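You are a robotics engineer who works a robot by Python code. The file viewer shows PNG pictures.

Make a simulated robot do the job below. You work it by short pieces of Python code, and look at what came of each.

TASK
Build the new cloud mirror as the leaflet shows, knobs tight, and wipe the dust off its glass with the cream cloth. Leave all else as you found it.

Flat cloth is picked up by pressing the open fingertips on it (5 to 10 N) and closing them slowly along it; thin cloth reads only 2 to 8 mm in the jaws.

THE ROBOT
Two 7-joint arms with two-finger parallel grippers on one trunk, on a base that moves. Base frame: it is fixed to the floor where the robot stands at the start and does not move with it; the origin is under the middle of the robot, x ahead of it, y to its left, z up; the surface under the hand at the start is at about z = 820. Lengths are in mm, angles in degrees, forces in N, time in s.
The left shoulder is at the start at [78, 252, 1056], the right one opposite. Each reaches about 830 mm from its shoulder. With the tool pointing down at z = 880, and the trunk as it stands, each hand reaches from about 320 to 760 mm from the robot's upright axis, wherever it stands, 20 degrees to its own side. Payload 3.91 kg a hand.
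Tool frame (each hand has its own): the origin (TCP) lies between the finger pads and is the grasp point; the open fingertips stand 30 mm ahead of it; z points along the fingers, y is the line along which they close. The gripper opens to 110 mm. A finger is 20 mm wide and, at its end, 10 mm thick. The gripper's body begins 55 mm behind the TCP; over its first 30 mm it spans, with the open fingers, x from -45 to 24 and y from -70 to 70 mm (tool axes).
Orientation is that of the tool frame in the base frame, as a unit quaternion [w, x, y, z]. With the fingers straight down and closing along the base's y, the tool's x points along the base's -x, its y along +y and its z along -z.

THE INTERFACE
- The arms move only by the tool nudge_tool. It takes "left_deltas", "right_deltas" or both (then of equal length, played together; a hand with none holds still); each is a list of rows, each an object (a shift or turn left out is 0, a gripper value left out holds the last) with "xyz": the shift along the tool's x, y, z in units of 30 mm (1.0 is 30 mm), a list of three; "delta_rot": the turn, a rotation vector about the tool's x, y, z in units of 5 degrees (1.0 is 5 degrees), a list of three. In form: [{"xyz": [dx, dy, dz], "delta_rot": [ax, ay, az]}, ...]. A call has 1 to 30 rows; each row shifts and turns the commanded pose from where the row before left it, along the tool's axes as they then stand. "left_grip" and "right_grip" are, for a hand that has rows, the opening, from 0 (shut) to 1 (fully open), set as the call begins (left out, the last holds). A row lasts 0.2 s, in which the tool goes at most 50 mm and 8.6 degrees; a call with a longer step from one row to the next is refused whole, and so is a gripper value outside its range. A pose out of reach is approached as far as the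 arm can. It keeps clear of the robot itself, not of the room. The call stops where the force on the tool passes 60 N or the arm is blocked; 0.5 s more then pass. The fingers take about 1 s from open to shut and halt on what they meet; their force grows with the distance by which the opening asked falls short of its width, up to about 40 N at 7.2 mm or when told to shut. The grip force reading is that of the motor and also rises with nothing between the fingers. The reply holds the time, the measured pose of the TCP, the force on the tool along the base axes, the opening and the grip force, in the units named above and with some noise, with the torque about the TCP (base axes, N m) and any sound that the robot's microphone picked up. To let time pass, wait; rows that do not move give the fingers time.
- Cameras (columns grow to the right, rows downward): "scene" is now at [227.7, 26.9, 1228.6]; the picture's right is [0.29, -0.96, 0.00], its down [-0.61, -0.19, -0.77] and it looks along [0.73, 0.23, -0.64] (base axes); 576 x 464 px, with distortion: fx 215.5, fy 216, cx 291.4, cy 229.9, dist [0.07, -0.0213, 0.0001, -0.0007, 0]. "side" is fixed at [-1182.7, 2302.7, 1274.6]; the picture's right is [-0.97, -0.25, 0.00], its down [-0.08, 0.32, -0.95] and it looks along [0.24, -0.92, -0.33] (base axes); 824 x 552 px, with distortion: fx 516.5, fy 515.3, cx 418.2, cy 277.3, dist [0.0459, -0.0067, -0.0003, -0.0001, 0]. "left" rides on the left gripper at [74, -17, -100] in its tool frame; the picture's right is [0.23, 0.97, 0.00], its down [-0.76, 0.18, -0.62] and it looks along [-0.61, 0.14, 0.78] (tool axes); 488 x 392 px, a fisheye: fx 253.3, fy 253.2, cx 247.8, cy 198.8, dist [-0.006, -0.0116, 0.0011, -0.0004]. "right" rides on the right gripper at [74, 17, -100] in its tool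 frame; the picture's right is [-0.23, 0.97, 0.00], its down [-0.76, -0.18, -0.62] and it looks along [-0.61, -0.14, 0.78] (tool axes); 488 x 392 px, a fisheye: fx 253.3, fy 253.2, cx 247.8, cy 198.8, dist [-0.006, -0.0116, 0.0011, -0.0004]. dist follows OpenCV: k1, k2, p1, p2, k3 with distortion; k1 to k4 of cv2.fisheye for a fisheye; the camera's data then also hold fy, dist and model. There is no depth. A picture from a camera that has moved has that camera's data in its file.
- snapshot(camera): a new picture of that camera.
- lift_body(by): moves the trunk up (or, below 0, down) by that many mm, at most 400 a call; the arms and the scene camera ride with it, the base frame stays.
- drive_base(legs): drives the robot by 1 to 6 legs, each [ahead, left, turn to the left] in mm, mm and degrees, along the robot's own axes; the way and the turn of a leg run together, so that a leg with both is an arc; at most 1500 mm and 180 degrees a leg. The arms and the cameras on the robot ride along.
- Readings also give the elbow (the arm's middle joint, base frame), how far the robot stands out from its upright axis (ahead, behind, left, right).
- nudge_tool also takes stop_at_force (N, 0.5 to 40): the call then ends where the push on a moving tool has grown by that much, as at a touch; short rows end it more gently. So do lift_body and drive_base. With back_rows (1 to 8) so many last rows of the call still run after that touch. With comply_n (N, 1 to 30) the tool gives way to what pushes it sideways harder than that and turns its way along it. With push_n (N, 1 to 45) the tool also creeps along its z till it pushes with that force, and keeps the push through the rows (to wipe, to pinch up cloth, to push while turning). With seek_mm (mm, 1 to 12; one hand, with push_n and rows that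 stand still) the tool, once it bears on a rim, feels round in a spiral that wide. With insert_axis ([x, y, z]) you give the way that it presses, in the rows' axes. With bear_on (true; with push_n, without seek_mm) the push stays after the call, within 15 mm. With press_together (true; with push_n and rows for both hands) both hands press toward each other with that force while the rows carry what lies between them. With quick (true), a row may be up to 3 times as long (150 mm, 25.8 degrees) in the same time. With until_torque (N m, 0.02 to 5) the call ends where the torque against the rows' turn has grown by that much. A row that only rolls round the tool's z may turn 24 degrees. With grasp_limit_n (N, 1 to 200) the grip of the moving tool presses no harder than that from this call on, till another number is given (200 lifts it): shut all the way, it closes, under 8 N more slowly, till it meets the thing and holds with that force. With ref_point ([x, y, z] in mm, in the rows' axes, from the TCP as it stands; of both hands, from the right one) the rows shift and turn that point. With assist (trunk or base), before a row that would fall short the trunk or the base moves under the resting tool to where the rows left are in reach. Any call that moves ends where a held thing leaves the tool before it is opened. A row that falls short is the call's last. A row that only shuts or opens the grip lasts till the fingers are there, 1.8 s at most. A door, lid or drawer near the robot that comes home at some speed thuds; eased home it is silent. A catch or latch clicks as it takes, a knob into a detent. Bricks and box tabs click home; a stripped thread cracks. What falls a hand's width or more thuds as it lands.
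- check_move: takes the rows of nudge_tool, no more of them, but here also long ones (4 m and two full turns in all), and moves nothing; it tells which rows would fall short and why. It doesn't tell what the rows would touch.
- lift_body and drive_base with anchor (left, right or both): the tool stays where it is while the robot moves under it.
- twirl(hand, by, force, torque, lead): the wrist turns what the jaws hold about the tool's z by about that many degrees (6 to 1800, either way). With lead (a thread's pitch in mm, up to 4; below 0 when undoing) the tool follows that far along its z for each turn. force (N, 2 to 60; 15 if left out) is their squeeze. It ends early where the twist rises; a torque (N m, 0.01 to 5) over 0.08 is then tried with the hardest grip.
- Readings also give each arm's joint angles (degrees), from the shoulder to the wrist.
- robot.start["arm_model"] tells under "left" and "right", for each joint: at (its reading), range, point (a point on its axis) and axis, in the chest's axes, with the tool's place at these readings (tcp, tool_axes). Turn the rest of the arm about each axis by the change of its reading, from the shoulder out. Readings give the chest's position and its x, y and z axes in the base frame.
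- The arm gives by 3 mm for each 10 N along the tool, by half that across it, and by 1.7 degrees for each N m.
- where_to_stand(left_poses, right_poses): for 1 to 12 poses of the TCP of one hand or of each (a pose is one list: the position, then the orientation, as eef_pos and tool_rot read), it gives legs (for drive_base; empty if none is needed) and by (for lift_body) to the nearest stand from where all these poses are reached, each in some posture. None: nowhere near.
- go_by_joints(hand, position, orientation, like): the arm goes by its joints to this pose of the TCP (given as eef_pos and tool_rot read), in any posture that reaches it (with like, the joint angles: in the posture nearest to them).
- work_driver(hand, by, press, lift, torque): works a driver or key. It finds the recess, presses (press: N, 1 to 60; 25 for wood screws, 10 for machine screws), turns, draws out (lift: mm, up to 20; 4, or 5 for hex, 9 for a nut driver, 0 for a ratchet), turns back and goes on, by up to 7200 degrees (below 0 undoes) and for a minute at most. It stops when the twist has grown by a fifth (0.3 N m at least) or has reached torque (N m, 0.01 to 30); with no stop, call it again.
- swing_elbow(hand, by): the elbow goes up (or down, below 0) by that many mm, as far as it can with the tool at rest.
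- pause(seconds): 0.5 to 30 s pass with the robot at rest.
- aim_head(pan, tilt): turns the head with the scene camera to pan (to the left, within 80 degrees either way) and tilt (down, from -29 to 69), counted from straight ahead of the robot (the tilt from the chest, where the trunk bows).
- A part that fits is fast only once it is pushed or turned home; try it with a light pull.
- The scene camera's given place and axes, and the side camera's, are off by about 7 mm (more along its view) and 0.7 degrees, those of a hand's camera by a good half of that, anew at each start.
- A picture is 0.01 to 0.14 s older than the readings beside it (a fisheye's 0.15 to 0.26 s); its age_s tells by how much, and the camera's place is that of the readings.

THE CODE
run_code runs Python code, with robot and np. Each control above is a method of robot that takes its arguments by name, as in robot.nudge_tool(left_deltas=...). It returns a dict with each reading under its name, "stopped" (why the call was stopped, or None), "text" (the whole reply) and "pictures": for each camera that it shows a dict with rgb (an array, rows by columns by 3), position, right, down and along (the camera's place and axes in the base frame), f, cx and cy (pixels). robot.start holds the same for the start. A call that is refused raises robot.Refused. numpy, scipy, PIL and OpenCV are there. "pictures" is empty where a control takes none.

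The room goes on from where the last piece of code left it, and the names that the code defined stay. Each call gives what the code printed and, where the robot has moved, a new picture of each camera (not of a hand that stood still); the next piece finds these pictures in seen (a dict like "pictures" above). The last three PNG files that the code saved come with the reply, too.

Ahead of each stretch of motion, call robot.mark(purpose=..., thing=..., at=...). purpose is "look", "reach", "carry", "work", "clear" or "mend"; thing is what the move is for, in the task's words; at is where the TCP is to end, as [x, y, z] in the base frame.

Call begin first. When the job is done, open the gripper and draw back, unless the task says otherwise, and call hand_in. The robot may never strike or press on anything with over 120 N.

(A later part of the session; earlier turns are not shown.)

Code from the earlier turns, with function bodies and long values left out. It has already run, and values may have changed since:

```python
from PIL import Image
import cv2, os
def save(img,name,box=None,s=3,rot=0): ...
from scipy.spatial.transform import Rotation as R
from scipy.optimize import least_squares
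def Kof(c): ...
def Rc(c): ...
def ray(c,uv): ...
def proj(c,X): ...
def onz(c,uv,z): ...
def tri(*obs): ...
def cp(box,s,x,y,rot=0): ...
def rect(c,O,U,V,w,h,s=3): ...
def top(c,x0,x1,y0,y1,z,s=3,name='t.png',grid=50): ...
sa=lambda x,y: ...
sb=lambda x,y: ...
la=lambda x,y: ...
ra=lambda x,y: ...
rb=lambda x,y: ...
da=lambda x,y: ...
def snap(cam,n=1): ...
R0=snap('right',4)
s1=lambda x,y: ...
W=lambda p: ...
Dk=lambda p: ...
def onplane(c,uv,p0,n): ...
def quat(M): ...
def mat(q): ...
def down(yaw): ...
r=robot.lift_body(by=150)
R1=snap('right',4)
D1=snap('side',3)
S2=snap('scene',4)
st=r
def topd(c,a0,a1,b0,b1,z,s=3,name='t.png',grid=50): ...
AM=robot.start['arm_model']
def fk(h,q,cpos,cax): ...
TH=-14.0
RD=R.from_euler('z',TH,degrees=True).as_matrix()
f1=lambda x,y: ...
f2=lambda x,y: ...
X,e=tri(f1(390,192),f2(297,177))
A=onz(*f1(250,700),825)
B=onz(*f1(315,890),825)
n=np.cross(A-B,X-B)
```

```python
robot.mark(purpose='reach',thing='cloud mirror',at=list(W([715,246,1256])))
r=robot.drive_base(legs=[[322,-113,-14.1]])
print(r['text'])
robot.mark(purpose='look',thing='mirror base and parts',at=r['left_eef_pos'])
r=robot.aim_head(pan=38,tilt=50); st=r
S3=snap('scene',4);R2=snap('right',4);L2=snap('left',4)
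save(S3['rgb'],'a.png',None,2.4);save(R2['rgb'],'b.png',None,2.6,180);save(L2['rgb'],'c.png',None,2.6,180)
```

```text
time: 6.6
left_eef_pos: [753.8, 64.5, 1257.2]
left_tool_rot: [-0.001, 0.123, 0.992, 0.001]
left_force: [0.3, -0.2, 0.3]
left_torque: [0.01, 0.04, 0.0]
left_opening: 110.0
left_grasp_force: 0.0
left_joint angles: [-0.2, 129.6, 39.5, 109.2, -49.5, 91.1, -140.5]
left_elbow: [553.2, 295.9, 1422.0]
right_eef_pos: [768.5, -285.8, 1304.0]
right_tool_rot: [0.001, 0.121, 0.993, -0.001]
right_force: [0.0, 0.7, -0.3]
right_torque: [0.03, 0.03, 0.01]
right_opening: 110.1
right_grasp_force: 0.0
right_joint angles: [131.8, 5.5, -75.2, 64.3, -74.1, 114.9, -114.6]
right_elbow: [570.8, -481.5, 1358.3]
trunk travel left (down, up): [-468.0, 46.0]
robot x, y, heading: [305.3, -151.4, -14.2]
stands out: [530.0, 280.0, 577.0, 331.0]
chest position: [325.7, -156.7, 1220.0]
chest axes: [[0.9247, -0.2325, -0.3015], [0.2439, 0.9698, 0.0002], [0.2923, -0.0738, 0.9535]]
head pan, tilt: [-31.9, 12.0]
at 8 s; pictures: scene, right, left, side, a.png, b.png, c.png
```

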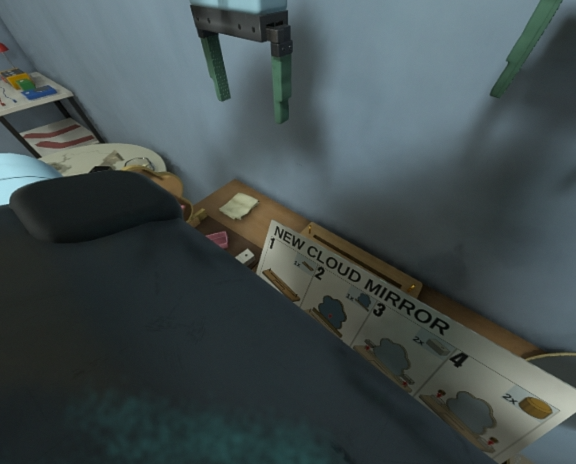

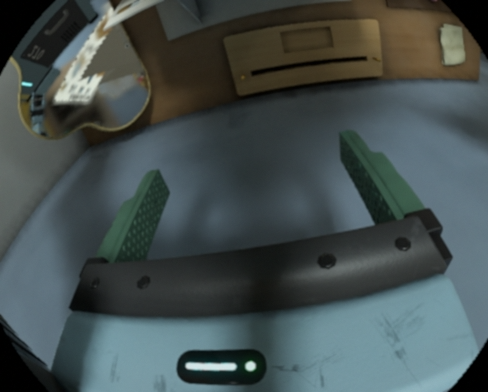

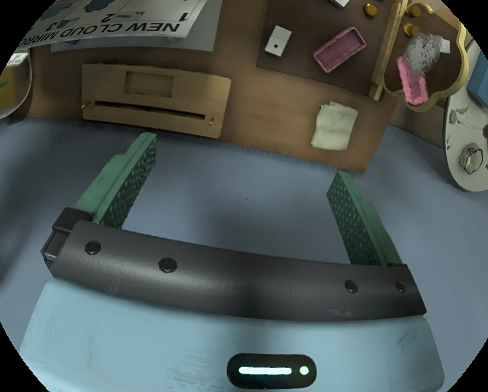

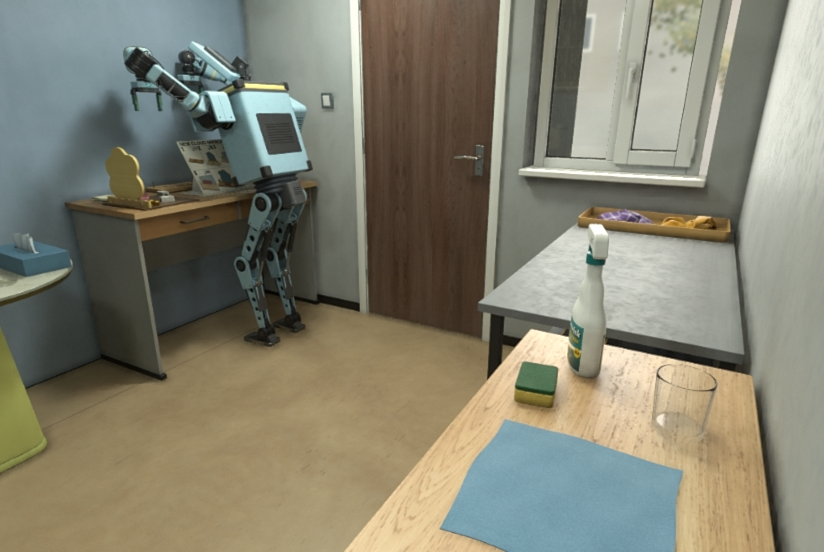

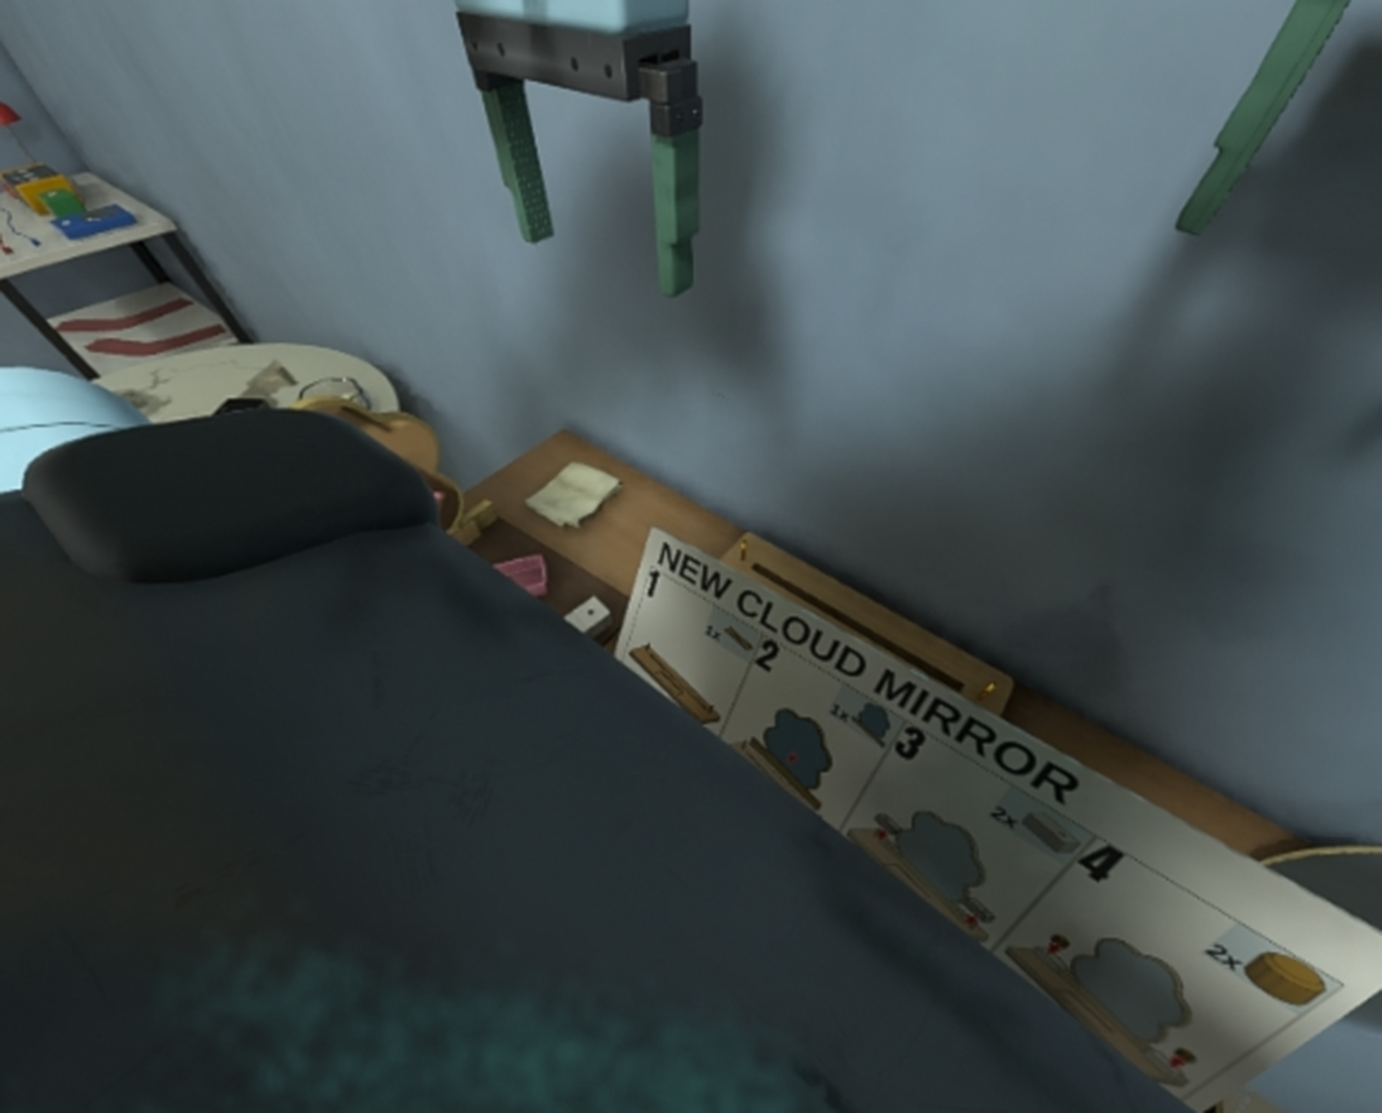

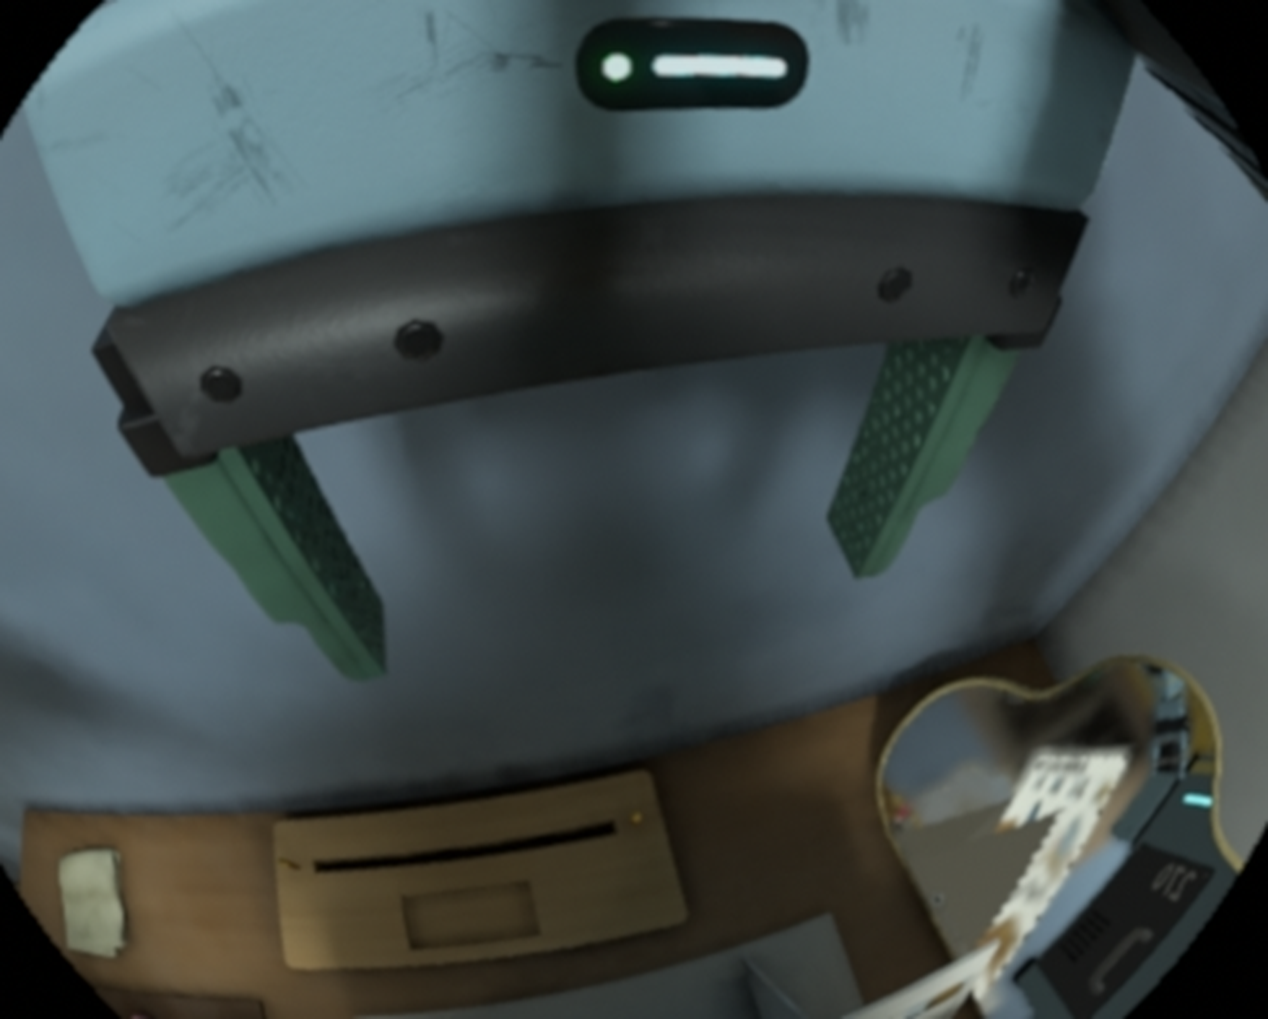

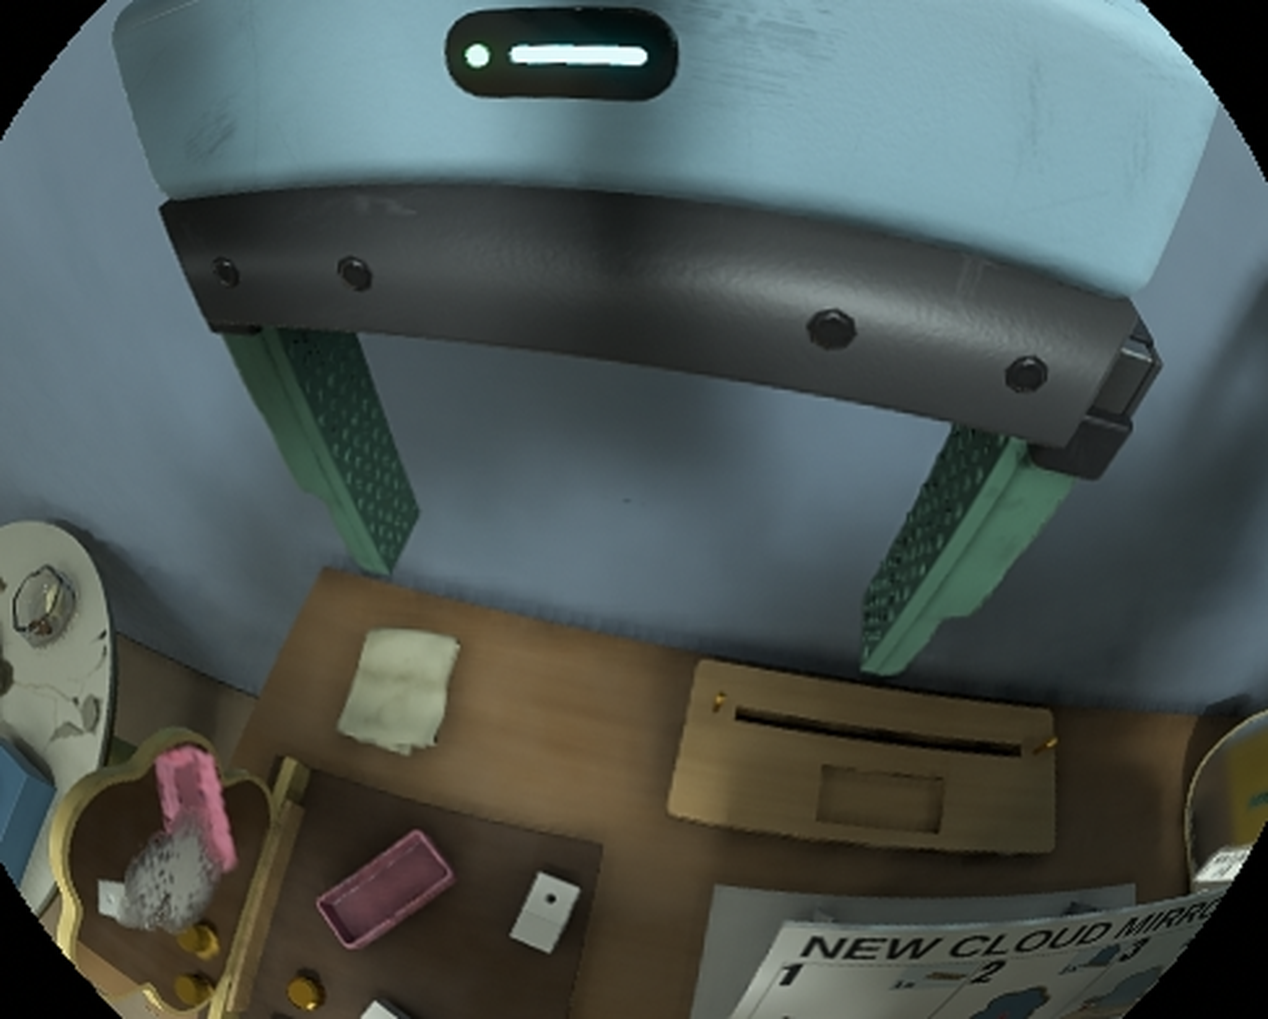

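```python
topd(L2,660,940,-200,240,842,3.4,'a.png',20)
topd(R2,660,940,-200,240,842,3.4,'b.png',20)
topd(L2,480,940,220,640,825,3,'c.png',20)
print(st['text'])
print(Dk(L2['position']),Dk(R2['position']),Dk(S3['position']))
```

```text
time: 8.4
left_eef_pos: [752.1, 65.5, 1258.0]
left_tool_rot: [0.0, 0.123, 0.992, 0.0]
left_force: [-0.3, -0.2, 0.0]
left_torque: [0.0, 0.04, -0.02]
left_opening: 110.0
left_grasp_force: 0.0
left_joint angles: [-0.2, 129.6, 39.5, 109.2, -49.5, 91.1, -140.5]
left_elbow: [553.6, 298.1, 1424.2]
right_eef_pos: [767.3, -285.3, 1304.3]
right_tool_rot: [0.001, 0.121, 0.993, -0.001]
right_force: [0.0, 0.1, -0.4]
right_torque: [-0.02, 0.03, 0.0]
right_opening: 110.1
right_grasp_force: 0.1
right_joint angles: [131.8, 5.5, -75.1, 64.3, -74.1, 114.9, -114.6]
right_elbow: [570.8, -481.5, 1358.3]
trunk travel left (down, up): [-468.0, 46.0]
robot x, y, heading: [305.5, -151.5, -14.2]
stands out: [528.0, 280.0, 577.0, 330.0]
chest position: [324.4, -156.7, 1218.3]
chest axes: [[0.925, -0.2327, -0.3005], [0.2439, 0.9698, 0.0], [0.2915, -0.0733, 0.9538]]
head pan, tilt: [37.9, 50.1]
[ 641.6  228.9 1357.5] [ 740.1  -74.7 1405.4] [ 467.2  -23.3 1382.6]
at 8 s; pictures: a.png, b.png, c.png
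```

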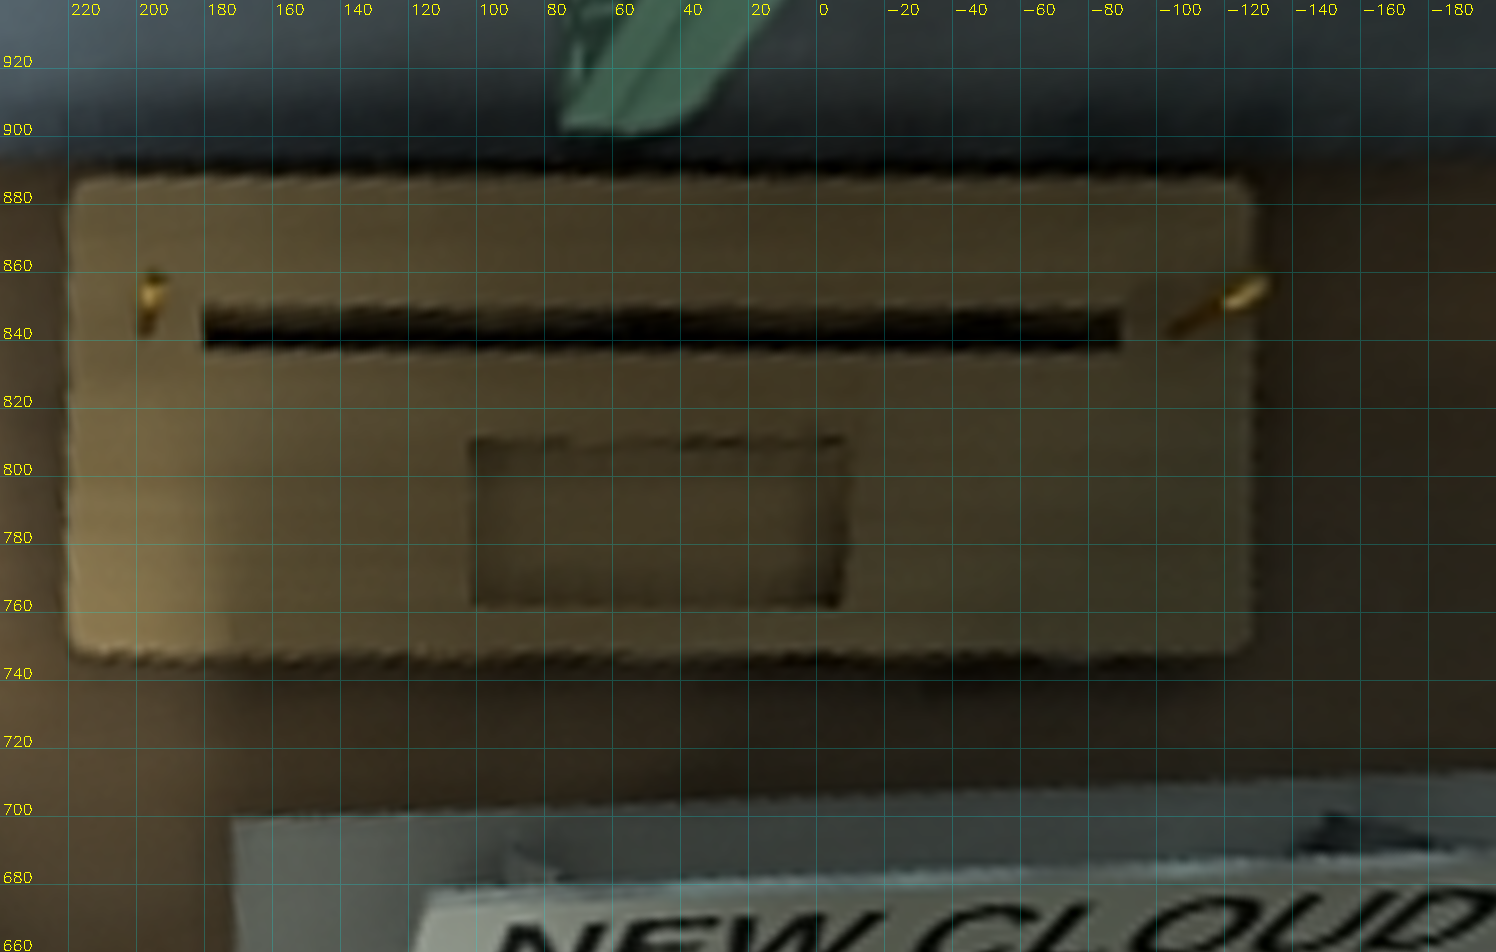

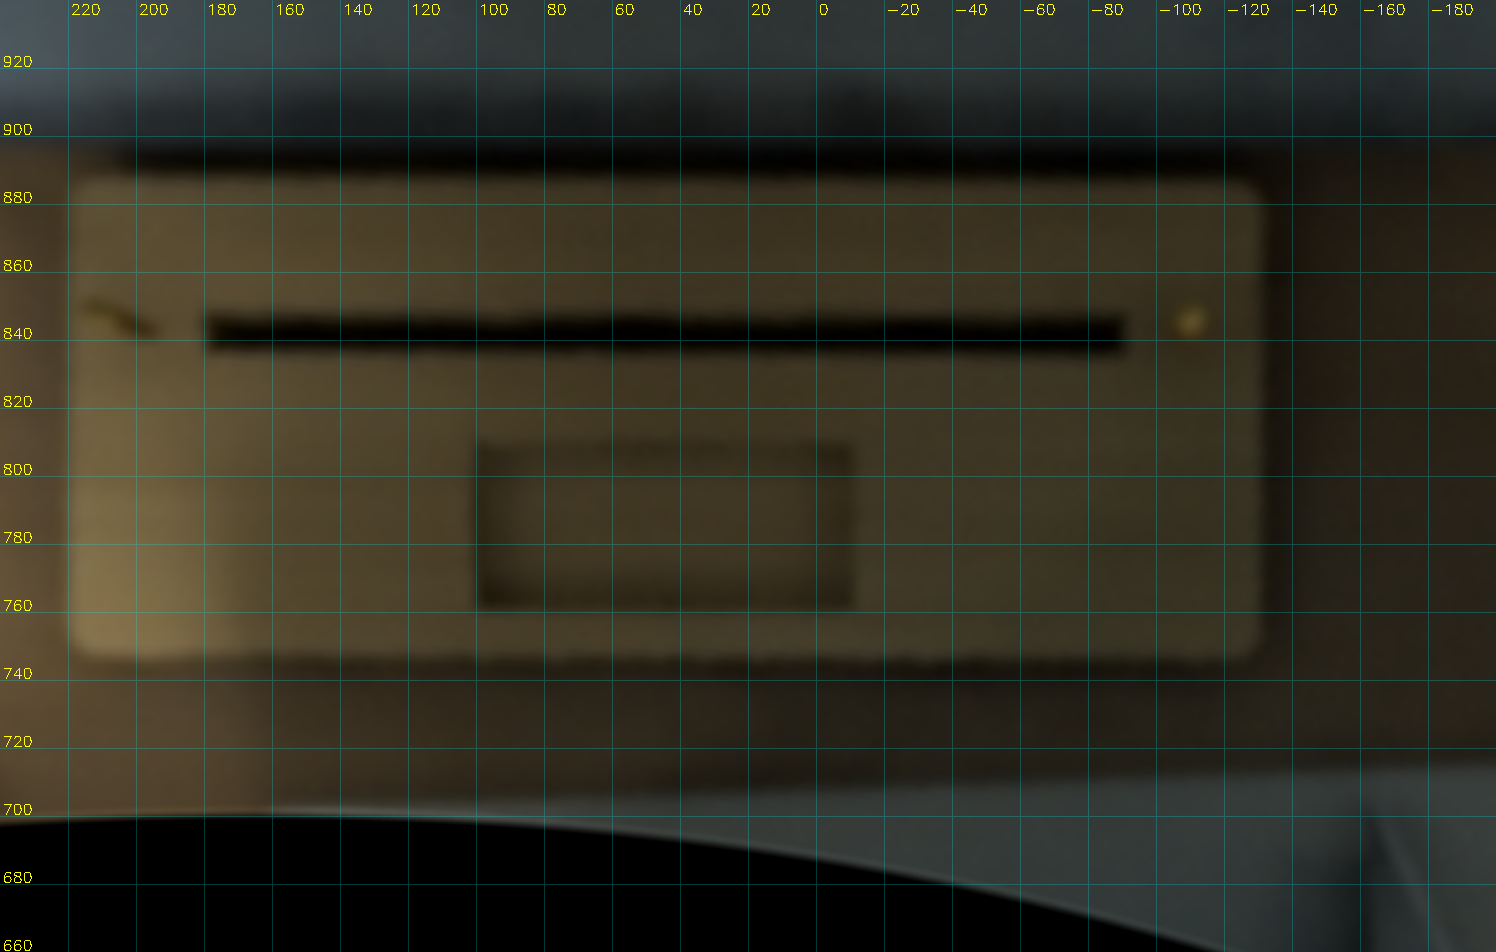

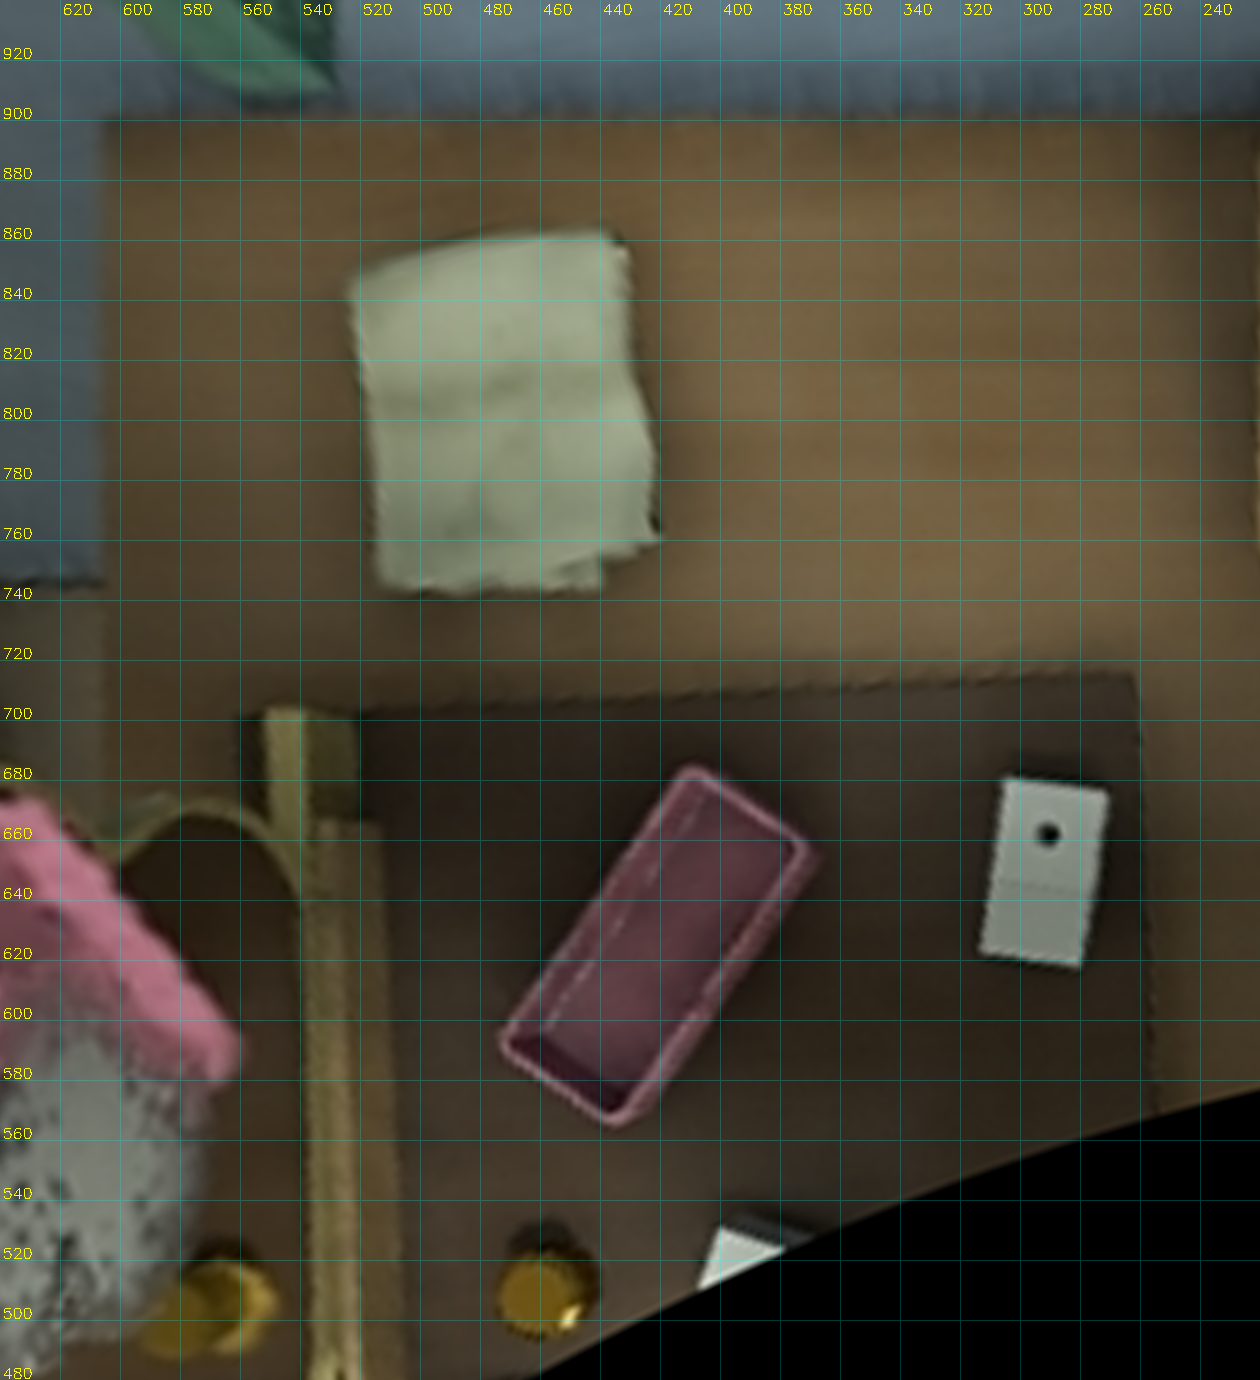

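```python
from scipy.spatial.transform import Slerp
def pose(h,s=None):
    s=s or st
    return Dk(s[h+'_eef_pos']), mat(s[h+'_tool_rot'])
def yawof(M):
    x=RD.T@M[:,0]; return np.degrees(np.arctan2(-x[1],-x[0]))%360
def path(h,wps,v=38,w=7.5,blend=0.35,start=None,ease=True,n=None):
    """wps: list of (desk pos, R or None); returns sampled poses along a corner-rounded path"""
    p0,M0=start or pose(h)
    Ps=[np.array(p0,float)];Ms=[M0]
    for p,M in wps: Ps.append(np.array(p,float));Ms.append(Ms[-1] if M is None else M)
    Ps=np.array(Ps);Rs=R.from_matrix(Ms)
    d=[max(np.linalg.norm(Ps[i+1]-Ps[i])/v,np.degrees((Rs[i].inv()*Rs[i+1]).magnitude())/w,1e-3) for i in range(len(Ps)-1)]
    T=np.r_[0,np.cumsum(d)];sl=Slerp(T,Rs)
    def pos(t):
        for i in range(1,len(T)-1):
            b=min(blend*min(d[i-1],d[i]),2.0)
            if abs(t-T[i])<b:
                u=(t-T[i]+b)/(2*b);A=Ps[i]+(Ps[i-1]-Ps[i])*b/d[i-1];B=Ps[i]+(Ps[i+1]-Ps[i])*b/d[i]
                return (1-u)**2*A+2*u*(1-u)*Ps[i]+u*u*B
        return np.array([np.interp(t,T,Ps[:,k]) for k in range(3)])
    N=n or int(np.ceil(T[-1]+(1 if ease and T[-1]>1.5 else 0)))
    wt=np.ones(N)
    if ease and N>2: wt[0]=wt[-1]=.5
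    ts=np.minimum(np.cumsum(wt)/wt.sum()*T[-1],T[-1])
    return [(Ps[0],M0)]+[(pos(t),sl(t).as_matrix()) for t in ts]
def rows(ps):
    out=[]
    for (p,M),(q,N) in zip(ps[:-1],ps[1:]):
        out.append({'xyz':[float(x) for x in M.T@W(q-p)/30],'delta_rot':[float(x) for x in R.from_matrix(M.T@N).as_rotvec(degrees=True)/5]})
    return out
def leafclear(h,s=None,q=None):
    s=s or st
    p,M=fk(h,s[h+'_joint angles'] if q is None else q,s['chest position'],s['chest axes']);p=Dk(p)
    E=np.linspace([660,172,1088],[675,-250,1088],60);E=np.r_[E,np.linspace([660,172,1088],[513,163,820],40)]
    best=1e9
    for A,B,rad in [(p[5],p[3],lambda t:np.interp(t,[0,.2,.5,.65,1],[50,62,55,40,55])),(p[3],p[1],lambda t:52+0*t),(p[5],p[5]+(p[7]-p[5])*.45,lambda t:48+0*t)]:
        t=np.linspace(0,1,30);X=A+(B-A)*t[:,None]
        best=min(best,(np.linalg.norm(X[:,None]-E[None],axis=2).min(1)-rad(t)).min())
    return round(float(best))
def show(h,s=None):
    s=s or st;p,M=pose(h,s)
    print(h,'t',s['time'],'pos',p,'yaw %.1f'%yawof(M),'z-axis',np.round(RD.T@M[:,2]*57.3,1),'F',Dk(s[h+'_force']),'T',np.round(Dk(s[h+'_torque']),2).tolist(),'open',s[h+'_opening'],s[h+'_grasp_force'],'\n   q',s[h+'_joint angles'],'elbow',Dk(s[h+'_elbow']),'leaf',leafclear(h,s),'stopped',s['stopped'])
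    for l in s['text'].split('\n'):
        if not l.startswith(('time','left_','right_','trunk travel','robot x','stands out','chest','head pan')): print('   >',l)
def go(h,wps,grip=None,v=38,w=7.5,blend=.35,n=None,hold=0,start=None,ease=True,**kw):
    global st
    rw=rows(path(h,wps,v,w,blend,n=n,start=start,ease=ease))+[{'xyz':[0,0,0]}]*hold
    for i in range(0,len(rw),30):
        a={h+'_deltas':rw[i:i+30]}
        if grip is not None and i==0: a[h+'_grip']=grip/110
        st=robot.nudge_tool(**a,**kw)
        if st['stopped']: break
    show(h);return st
def chk(h,wps,**kw):
    r=robot.check_move(**{h+'_deltas':rows(path(h,wps,**kw))});print(r['text']);return r
c=chk('left',[([790,130,1150],down(0)),([797,50,1000],down(0)),([797,50,867],down(0))])
print(c.keys())
# finger model against the picture
def tool2w(h,X,s=None):
    s=s or st; return np.array(X,float)@mat(s[h+'_tool_rot']).T+np.array(s[h+'_eef_pos'])
def overlay(c,lines,name,box=None,s=3,rot=0,gain=1.0):
    H,Wd=c['rgb'].shape[:2];box=box or (0,0,Wd,H)
    im=Image.fromarray(np.clip(c['rgb']*gain,0,255).astype(np.uint8)).crop(box);im=np.array(im.resize((int(im.width*s),int(im.height*s)),Image.LANCZOS))
    for L in lines:
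        L=np.array(L,float)
        if L.ndim==1:
            u=(proj(c,L)+.5-box[:2])*s;cv2.drawMarker(im,tuple(int(round(x-.5)) for x in u),(255,0,0),cv2.MARKER_CROSS,9,1);continue
        X=np.concatenate([np.linspace(a,b,12) for a,b in zip(L[:-1],L[1:])])
        u=(proj(c,X)+.5-box[:2])*s-.5;cv2.polylines(im,[np.round(u*16).astype(np.int32)],False,(255,0,0),1,cv2.LINE_AA,4)
    im=Image.fromarray(im)
    if rot: im=im.rotate(rot,expand=True)
    im.save(name)
def fingers(h,s=None):
    s=s or st;o=s[h+'_opening']/2
    return [tool2w(h,[[10,y,-40],[10,y,30],[-10,y,30],[-10,y,-40]],s) for y in (o,-o)]+[tool2w(h,[[10,y*o,30],[10,y*(o+10),30],[10,y*(o+10),10]],s) for y in (1,-1)]
overlay(L2,fingers('left'),'a.png',(40,110,440,290),3.8,0,1.5)
overlay(R2,fingers('right'),'b.png',(60,110,460,290),3.8,0,1.5)
overlay(S3,fingers('left')+[tool2w('left',[[24,70,-55],[24,-70,-55],[-45,-70,-55],[-45,70,-55],[24,70,-55]])],'c.png',(160,0,330,140),7,0,1.3)
st2=st
```

```text
left hand would fall short: row 10, 11, 12, 13, 14 (row 10: joint 1, 2 at its end (1 is at the shoulder); short by 13.0 mm and 0.0 degrees; another posture of the arm reaches the last pose; with assist the robot looks for a place from which the rows are in reach)
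dict_keys(['stopped', 'text', 'left hand would fall short', 'pictures'])
at 8 s; pictures: scene, side, a.png, b.png, c.png
```

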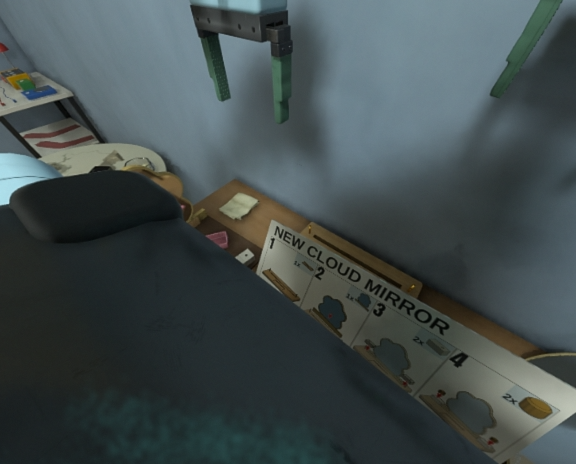

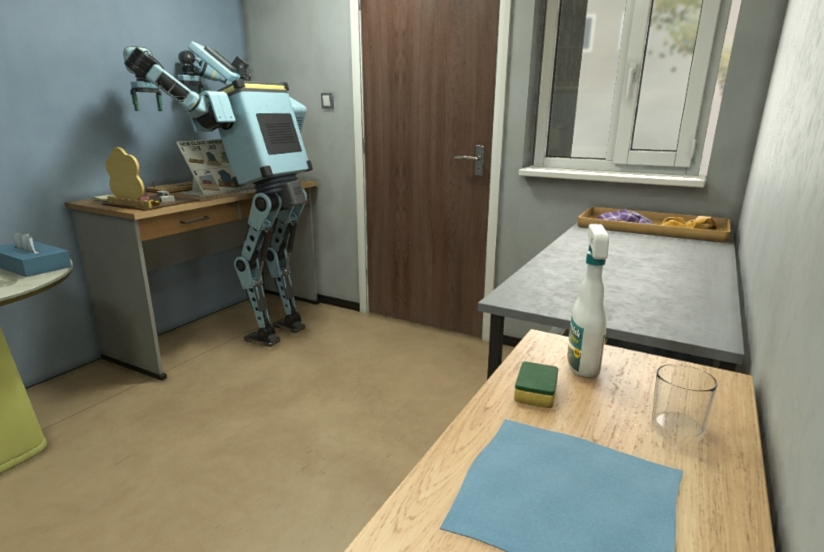

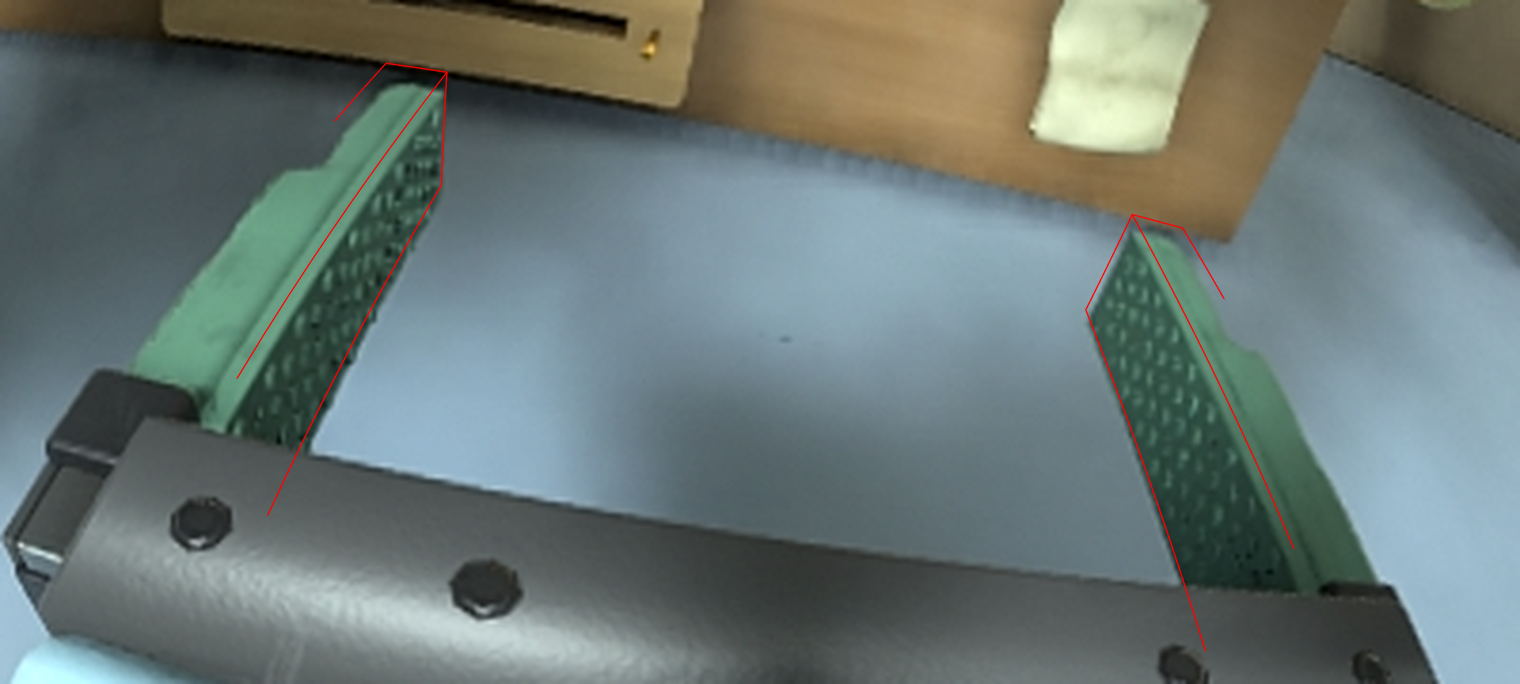

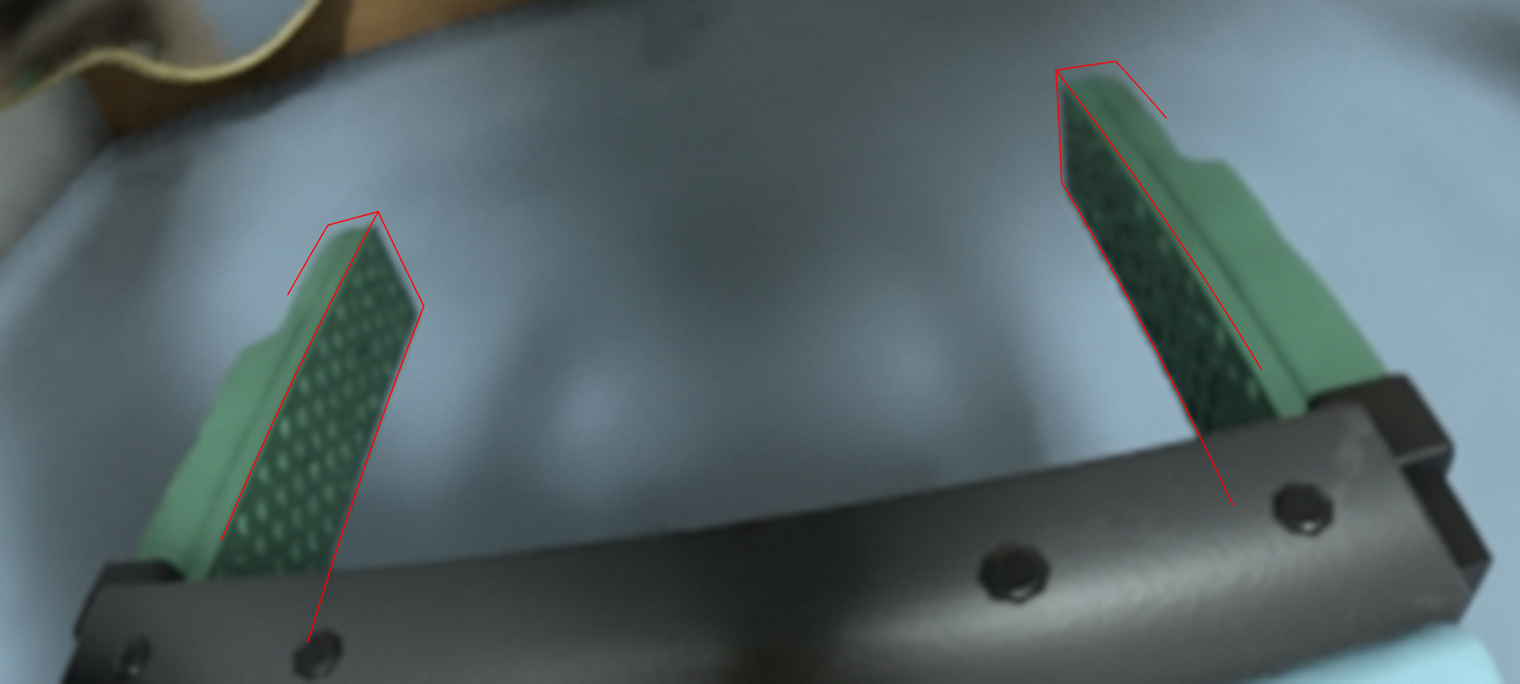

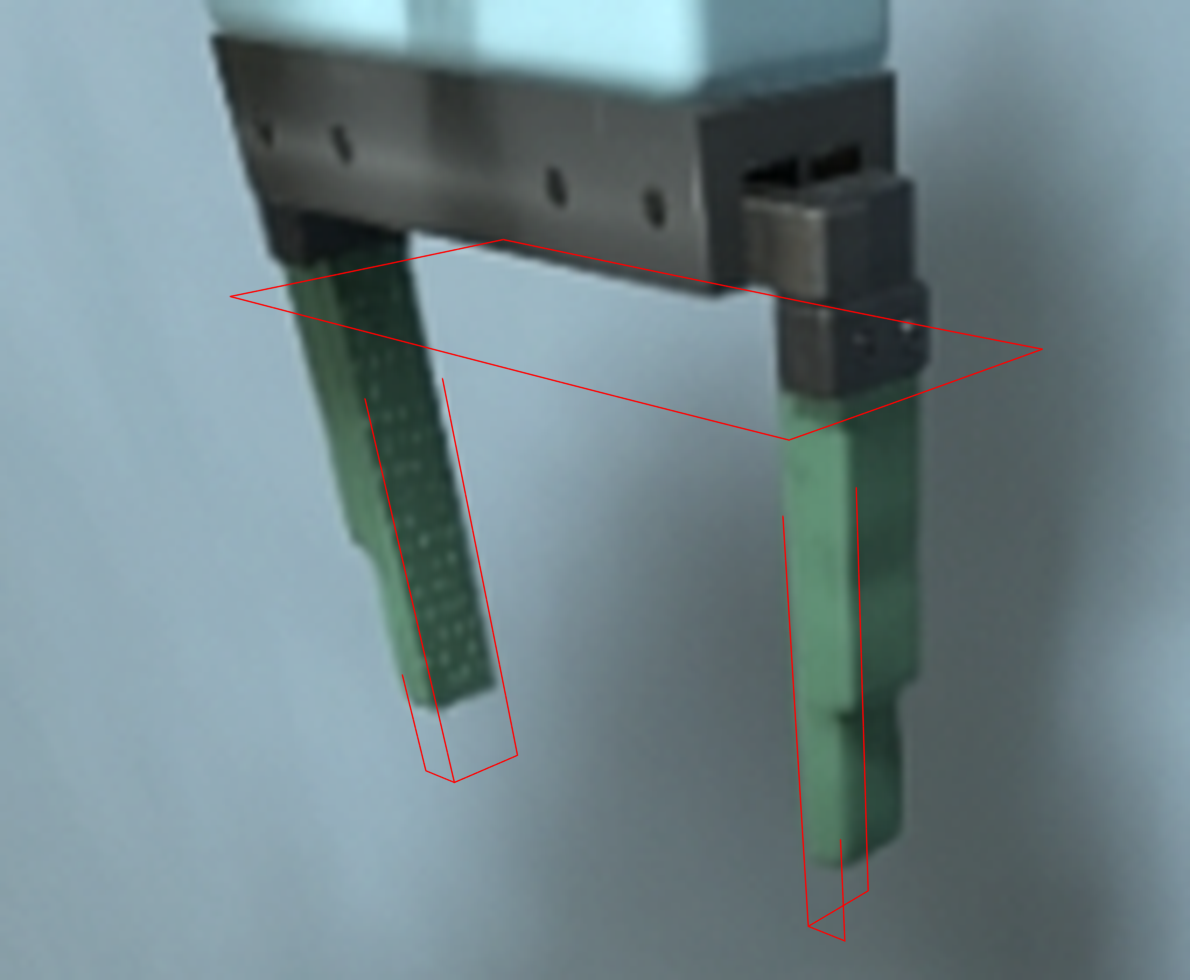

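```python
def rod(a,t):
    K=np.array([[0,-a[2],a[1]],[a[2],0,-a[0]],[-a[1],a[0],0]]);return np.eye(3)+np.sin(t)*K+(1-np.cos(t))*K@K
_A={h:(np.array(AM[h]['point']),np.array([np.array(a)/np.linalg.norm(a) for a in AM[h]['axis']]),np.array(AM[h]['at'])) for h in AM}
def fk(h,q,cpos,cax):
    Pn,Ax,at=_A[h];Rm=np.eye(3);t=np.zeros(3);pts=[];dq=np.radians(np.array(q)-at)
    for i in range(7):
        pts.append(Rm@Pn[i]+t);Ri=rod(Ax[i],dq[i]);t=t+Rm@(Pn[i]-Ri@Pn[i]);Rm=Rm@Ri
    pts.append(Rm@np.array(AM[h]['tcp'])+t);C=np.array(cax).T
    return np.array(pts)@C.T+cpos, C@Rm@np.array(AM[h]['tool_axes']).T
def swivel(h,p):
    S,E,Wr=p[1],p[3],p[5];u=(Wr-S)/np.linalg.norm(Wr-S);up=np.array([0,0,1.])-u*u[2];up/=np.linalg.norm(up)
    out=np.cross(up,u)*(1 if h=='left' else -1);e=E-S
    return np.degrees(np.arctan2(e@out,e@up))
def ik(h,pd,M,sw,q0,s=None):
    s=s or st;X=W(pd)
    def f(q):
        p,N=fk(h,q,s['chest position'],s['chest axes'])
        return np.r_[p[7]-X,100*(N-M).ravel(),(swivel(h,p)-sw+180)%360-180]
    o=least_squares(f,q0,method='lm',max_nfev=400);q=(o.x+180)%360-180
    rg=np.array(AM[h]['range']);return q,o.cost<1,float(np.min(np.minimum(q-rg[:,0],rg[:,1]-q)))
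print('now swivel',swivel('left',fk('left',st['left_joint angles'],st['chest position'],st['chest axes'])[0]))
T=[('recess',[797,50,867],0),('recess2',[745,235,867],0),('mirror pick',[575,527,1050],182),('mirror lift',[575,527,1120],182),('mirror place',[816,231,1060],90),('R stud',[816,79,880],90),('L stud',[816,382,880],270),('clampB',[660,290,865],172),('clampA',[505,365,865],70),('knob',[460,465,860],180),('cloth',[800,475,852],0)]
for n,p,y in T:
    print(n)
    q=np.array([90,50,-90,80,0,60,0.])
    for sw in (110,85,60,35):
        q,ok,m=ik('left',p,down(y),sw,q)
        print('   ',sw,q,ok,round(m),'leaf',leafclear('left',q=q),'elbow',Dk(fk('left',q,st['chest position'],st['chest axes'])[0][3]))
```

```text
now swivel 66.32511852650732
recess
    110 [ 75.6  28.9 -74.2  96.8  62.6 -92.3  63.6] True 23 leaf 10 elbow [ 636.2  313.6 1058.2]
    85 [  96.2   29.6 -101.8   96.8   77.7  -74.2   70.1] True 41 leaf 21 elbow [ 669.5  316.4 1146.9]
    60 [ 114.3   22.  -127.3   96.8   93.   -54.9   71.8] True 20 leaf 44 elbow [ 689.9  280.5 1232.2]
    35 [ 126.8    8.7 -148.1   96.8  113.3  -36.1   65.7] True -1 leaf 51 elbow [ 693.4  212.5 1298.2]
recess2
    110 [  52.    54.2  -47.8  112.1 -119.4   94.3 -134.7] True 21 leaf 51 elbow [ 510.1  435.1 1048.6]
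    85 [  87.6   61.1  -93.3  112.1 -107.2   74.6 -126.3] True 32 leaf 53 elbow [ 548.  455. 1147.]
    60 [ 120.8   52.4 -136.6  112.1  -96.3   53.7 -121.5] True 10 leaf 52 elbow [ 591.5  428.9 1241.6]
    35 [ 134.9   35.2 -161.7  112.1  -83.2   32.3 -121.6] True -15 leaf 48 elbow [ 632.2  361.8 1314.8]
mirror pick
    110 [ 141.5  114.7 -106.1  112.9  -97.   109.2    1.2] True 6 leaf 260 elbow [ 284.1  493.1 1142.4]
    85 [ 91.9 114.3 -75.6 112.9 -84.1  87.7   1.4] True 27 leaf 260 elbow [ 268.2  493.8 1249.2]
    60 [ 53.3 123.  -56.3 112.9 -70.1  66.7  -3.5] True 24 leaf 260 elbow [ 292.8  471.4 1351.9]
    35 [ 27.5 135.1 -51.1 112.9 -50.4  48.  -16.1] True 12 leaf 260 elbow [ 353.1  430.  1431.4]
mirror lift
    110 [128.3 109.6 -86.6 110.4 -88.5 114.    3. ] True 1 leaf 260 elbow [ 294.1  502.1 1184.3]
    85 [ 79.3 116.5 -56.4 110.4 -75.8  93.    0.1] True 22 leaf 260 elbow [ 269.7  487.7 1286.5]
    60 [ 50.4 129.  -47.3 110.4 -61.5  73.2  -7.6] True 18 leaf 260 elbow [ 285.3  451.1 1384.9]
    35 [ 30.  142.4 -48.3 110.4 -42.   56.5 -22.1] True 5 leaf 260 elbow [ 338.   399.1 1460.9]
mirror place
    110 [ 88.7  51.4 -58.  102.4 -98.1 108.9 -43.5] True 6 leaf 135 elbow [ 593.3  422.2 1154.3]
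    85 [119.7  55.1 -99.7 102.4 -83.2  88.8 -43.3] True 26 leaf 135 elbow [ 583.6  434.1 1252.6]
    60 [ 145.7   46.1 -136.7  102.4  -67.2   69.4  -48.5] True 10 leaf 135 elbow [ 579.2  403.5 1347.2]
    35 [ 158.    30.  -161.   102.3  -46.1   52.5  -61.1] True -14 leaf 135 elbow [ 581.   336.  1420.4]
R stud
    110 [  76.2   31.5  -71.3   95.1 -116.1   93.3  -31.4] True 22 leaf 20 elbow [ 632.9  327.5 1065.7]
    85 [  97.1   32.8 -100.2   95.1 -100.4   75.2  -25.4] True 40 leaf 35 elbow [ 662.5  333.4 1153.9]
    60 [ 115.7   25.6 -127.1   95.1  -84.5   56.1  -24.5] True 20 leaf 56 elbow [ 682.3  300.2 1238.8]
    35 [ 128.2   12.4 -149.    95.1  -63.3   37.8  -31.7] True -2 leaf 68 elbow [ 688.6  234.2 1304.4]
L stud
    110 [  56.1   56.9  -39.6   86.2 -115.5   92.   107.1] True 23 leaf 180 elbow [ 514.2  446.5 1072.1]
    85 [ 86.   64.8 -84.9  86.2 -98.3  75.1 112.2] True 40 leaf 185 elbow [ 531.   466.4 1153.1]
    60 [ 119.3   59.2 -133.4   86.2  -80.4   57.5  112. ] True 14 leaf 186 elbow [ 562.3  452.7 1230.9]
    35 [ 133.2   45.1 -163.5   86.2  -57.    41.   103.6] True -17 leaf 181 elbow [ 602.2  407.8 1291. ]
clampB
    110 [-161.4  119.7  163.2  125.6 -122.7   95.7   30.9] True -95 leaf 70 elbow [ 404.9  463.2 1040.6]
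    85 [-121.   102.9  111.9  125.6 -113.5   75.4   41.6] True -55 leaf 70 elbow [ 448.5  496.5 1143.9]
    60 [ -48.8  111.7   29.1  125.7 -107.3   53.9   50.4] True 17 leaf 70 elbow [ 508.4  482.  1243.2]
    35 [ -36.8  132.2    5.7  125.7 -104.    31.8   59.4] True 15 leaf 70 elbow [ 573.5  422.5 1320. ]
clampA
    110 [ -32.7   39.4   35.2  139.7 -128.7   97.1  -98.5] True 4 leaf 165 elbow [ 199.3  403.2 1035.6]
    85 [ -53.5   57.5   40.3  139.7 -122.7   77.4  -84.5] True 4 leaf 165 elbow [ 226.7  469.8 1137.7]
    60 [ -97.2   71.4   69.6  139.7 -121.6   56.9  -70.7] True -31 leaf 165 elbow [ 296.4  503.  1235.9]
    35 [-165.8   68.2  124.1  139.7 -128.    36.9  -51.9] True -100 leaf 165 elbow [ 395.4  496.6 1311.8]
knob
    110 [ 143.6  148.2 -128.4  126.8 -123.9   95.4  -12.5] True -1 leaf 260 elbow [ 165.2  374.4 1037.9]
    85 [ 121.9  134.7 -127.5  126.8 -115.1   75.3   -1.2] True 12 leaf 260 elbow [ 166.7  432.  1140.5]
    60 [  92.8  122.9 -117.3  126.8 -109.5   53.9    8.5] True 17 leaf 260 elbow [ 216.2  472.7 1239.2]
    35 [  50.4  116.9  -92.9  126.8 -107.7   32.    19.2] True 17 leaf 260 elbow [ 304.3  488.9 1315.4]
cloth
    110 [  49.4   58.6  -30.6   73.9 -116.7   87.7 -178.9] True -7 leaf 216 elbow [ 493.1  454.4 1067.8]
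    85 [  74.7   67.7  -73.8   73.9  -97.8   72.9 -174.2] True -2 leaf 228 elbow [ 506.1  475.  1136.4]
    60 [ 110.3   64.9 -127.2   73.9  -77.8   57.4 -174.9] True -3 leaf 229 elbow [ 536.4  469.3 1202.4]
    35 [ 126.6   53.1 -161.7   73.9  -52.7   43.2  176.7] True -15 leaf 219 elbow [ 578.1  438.5 1253.3]
at 8 s; pictures: none, as the robot has not moved
```

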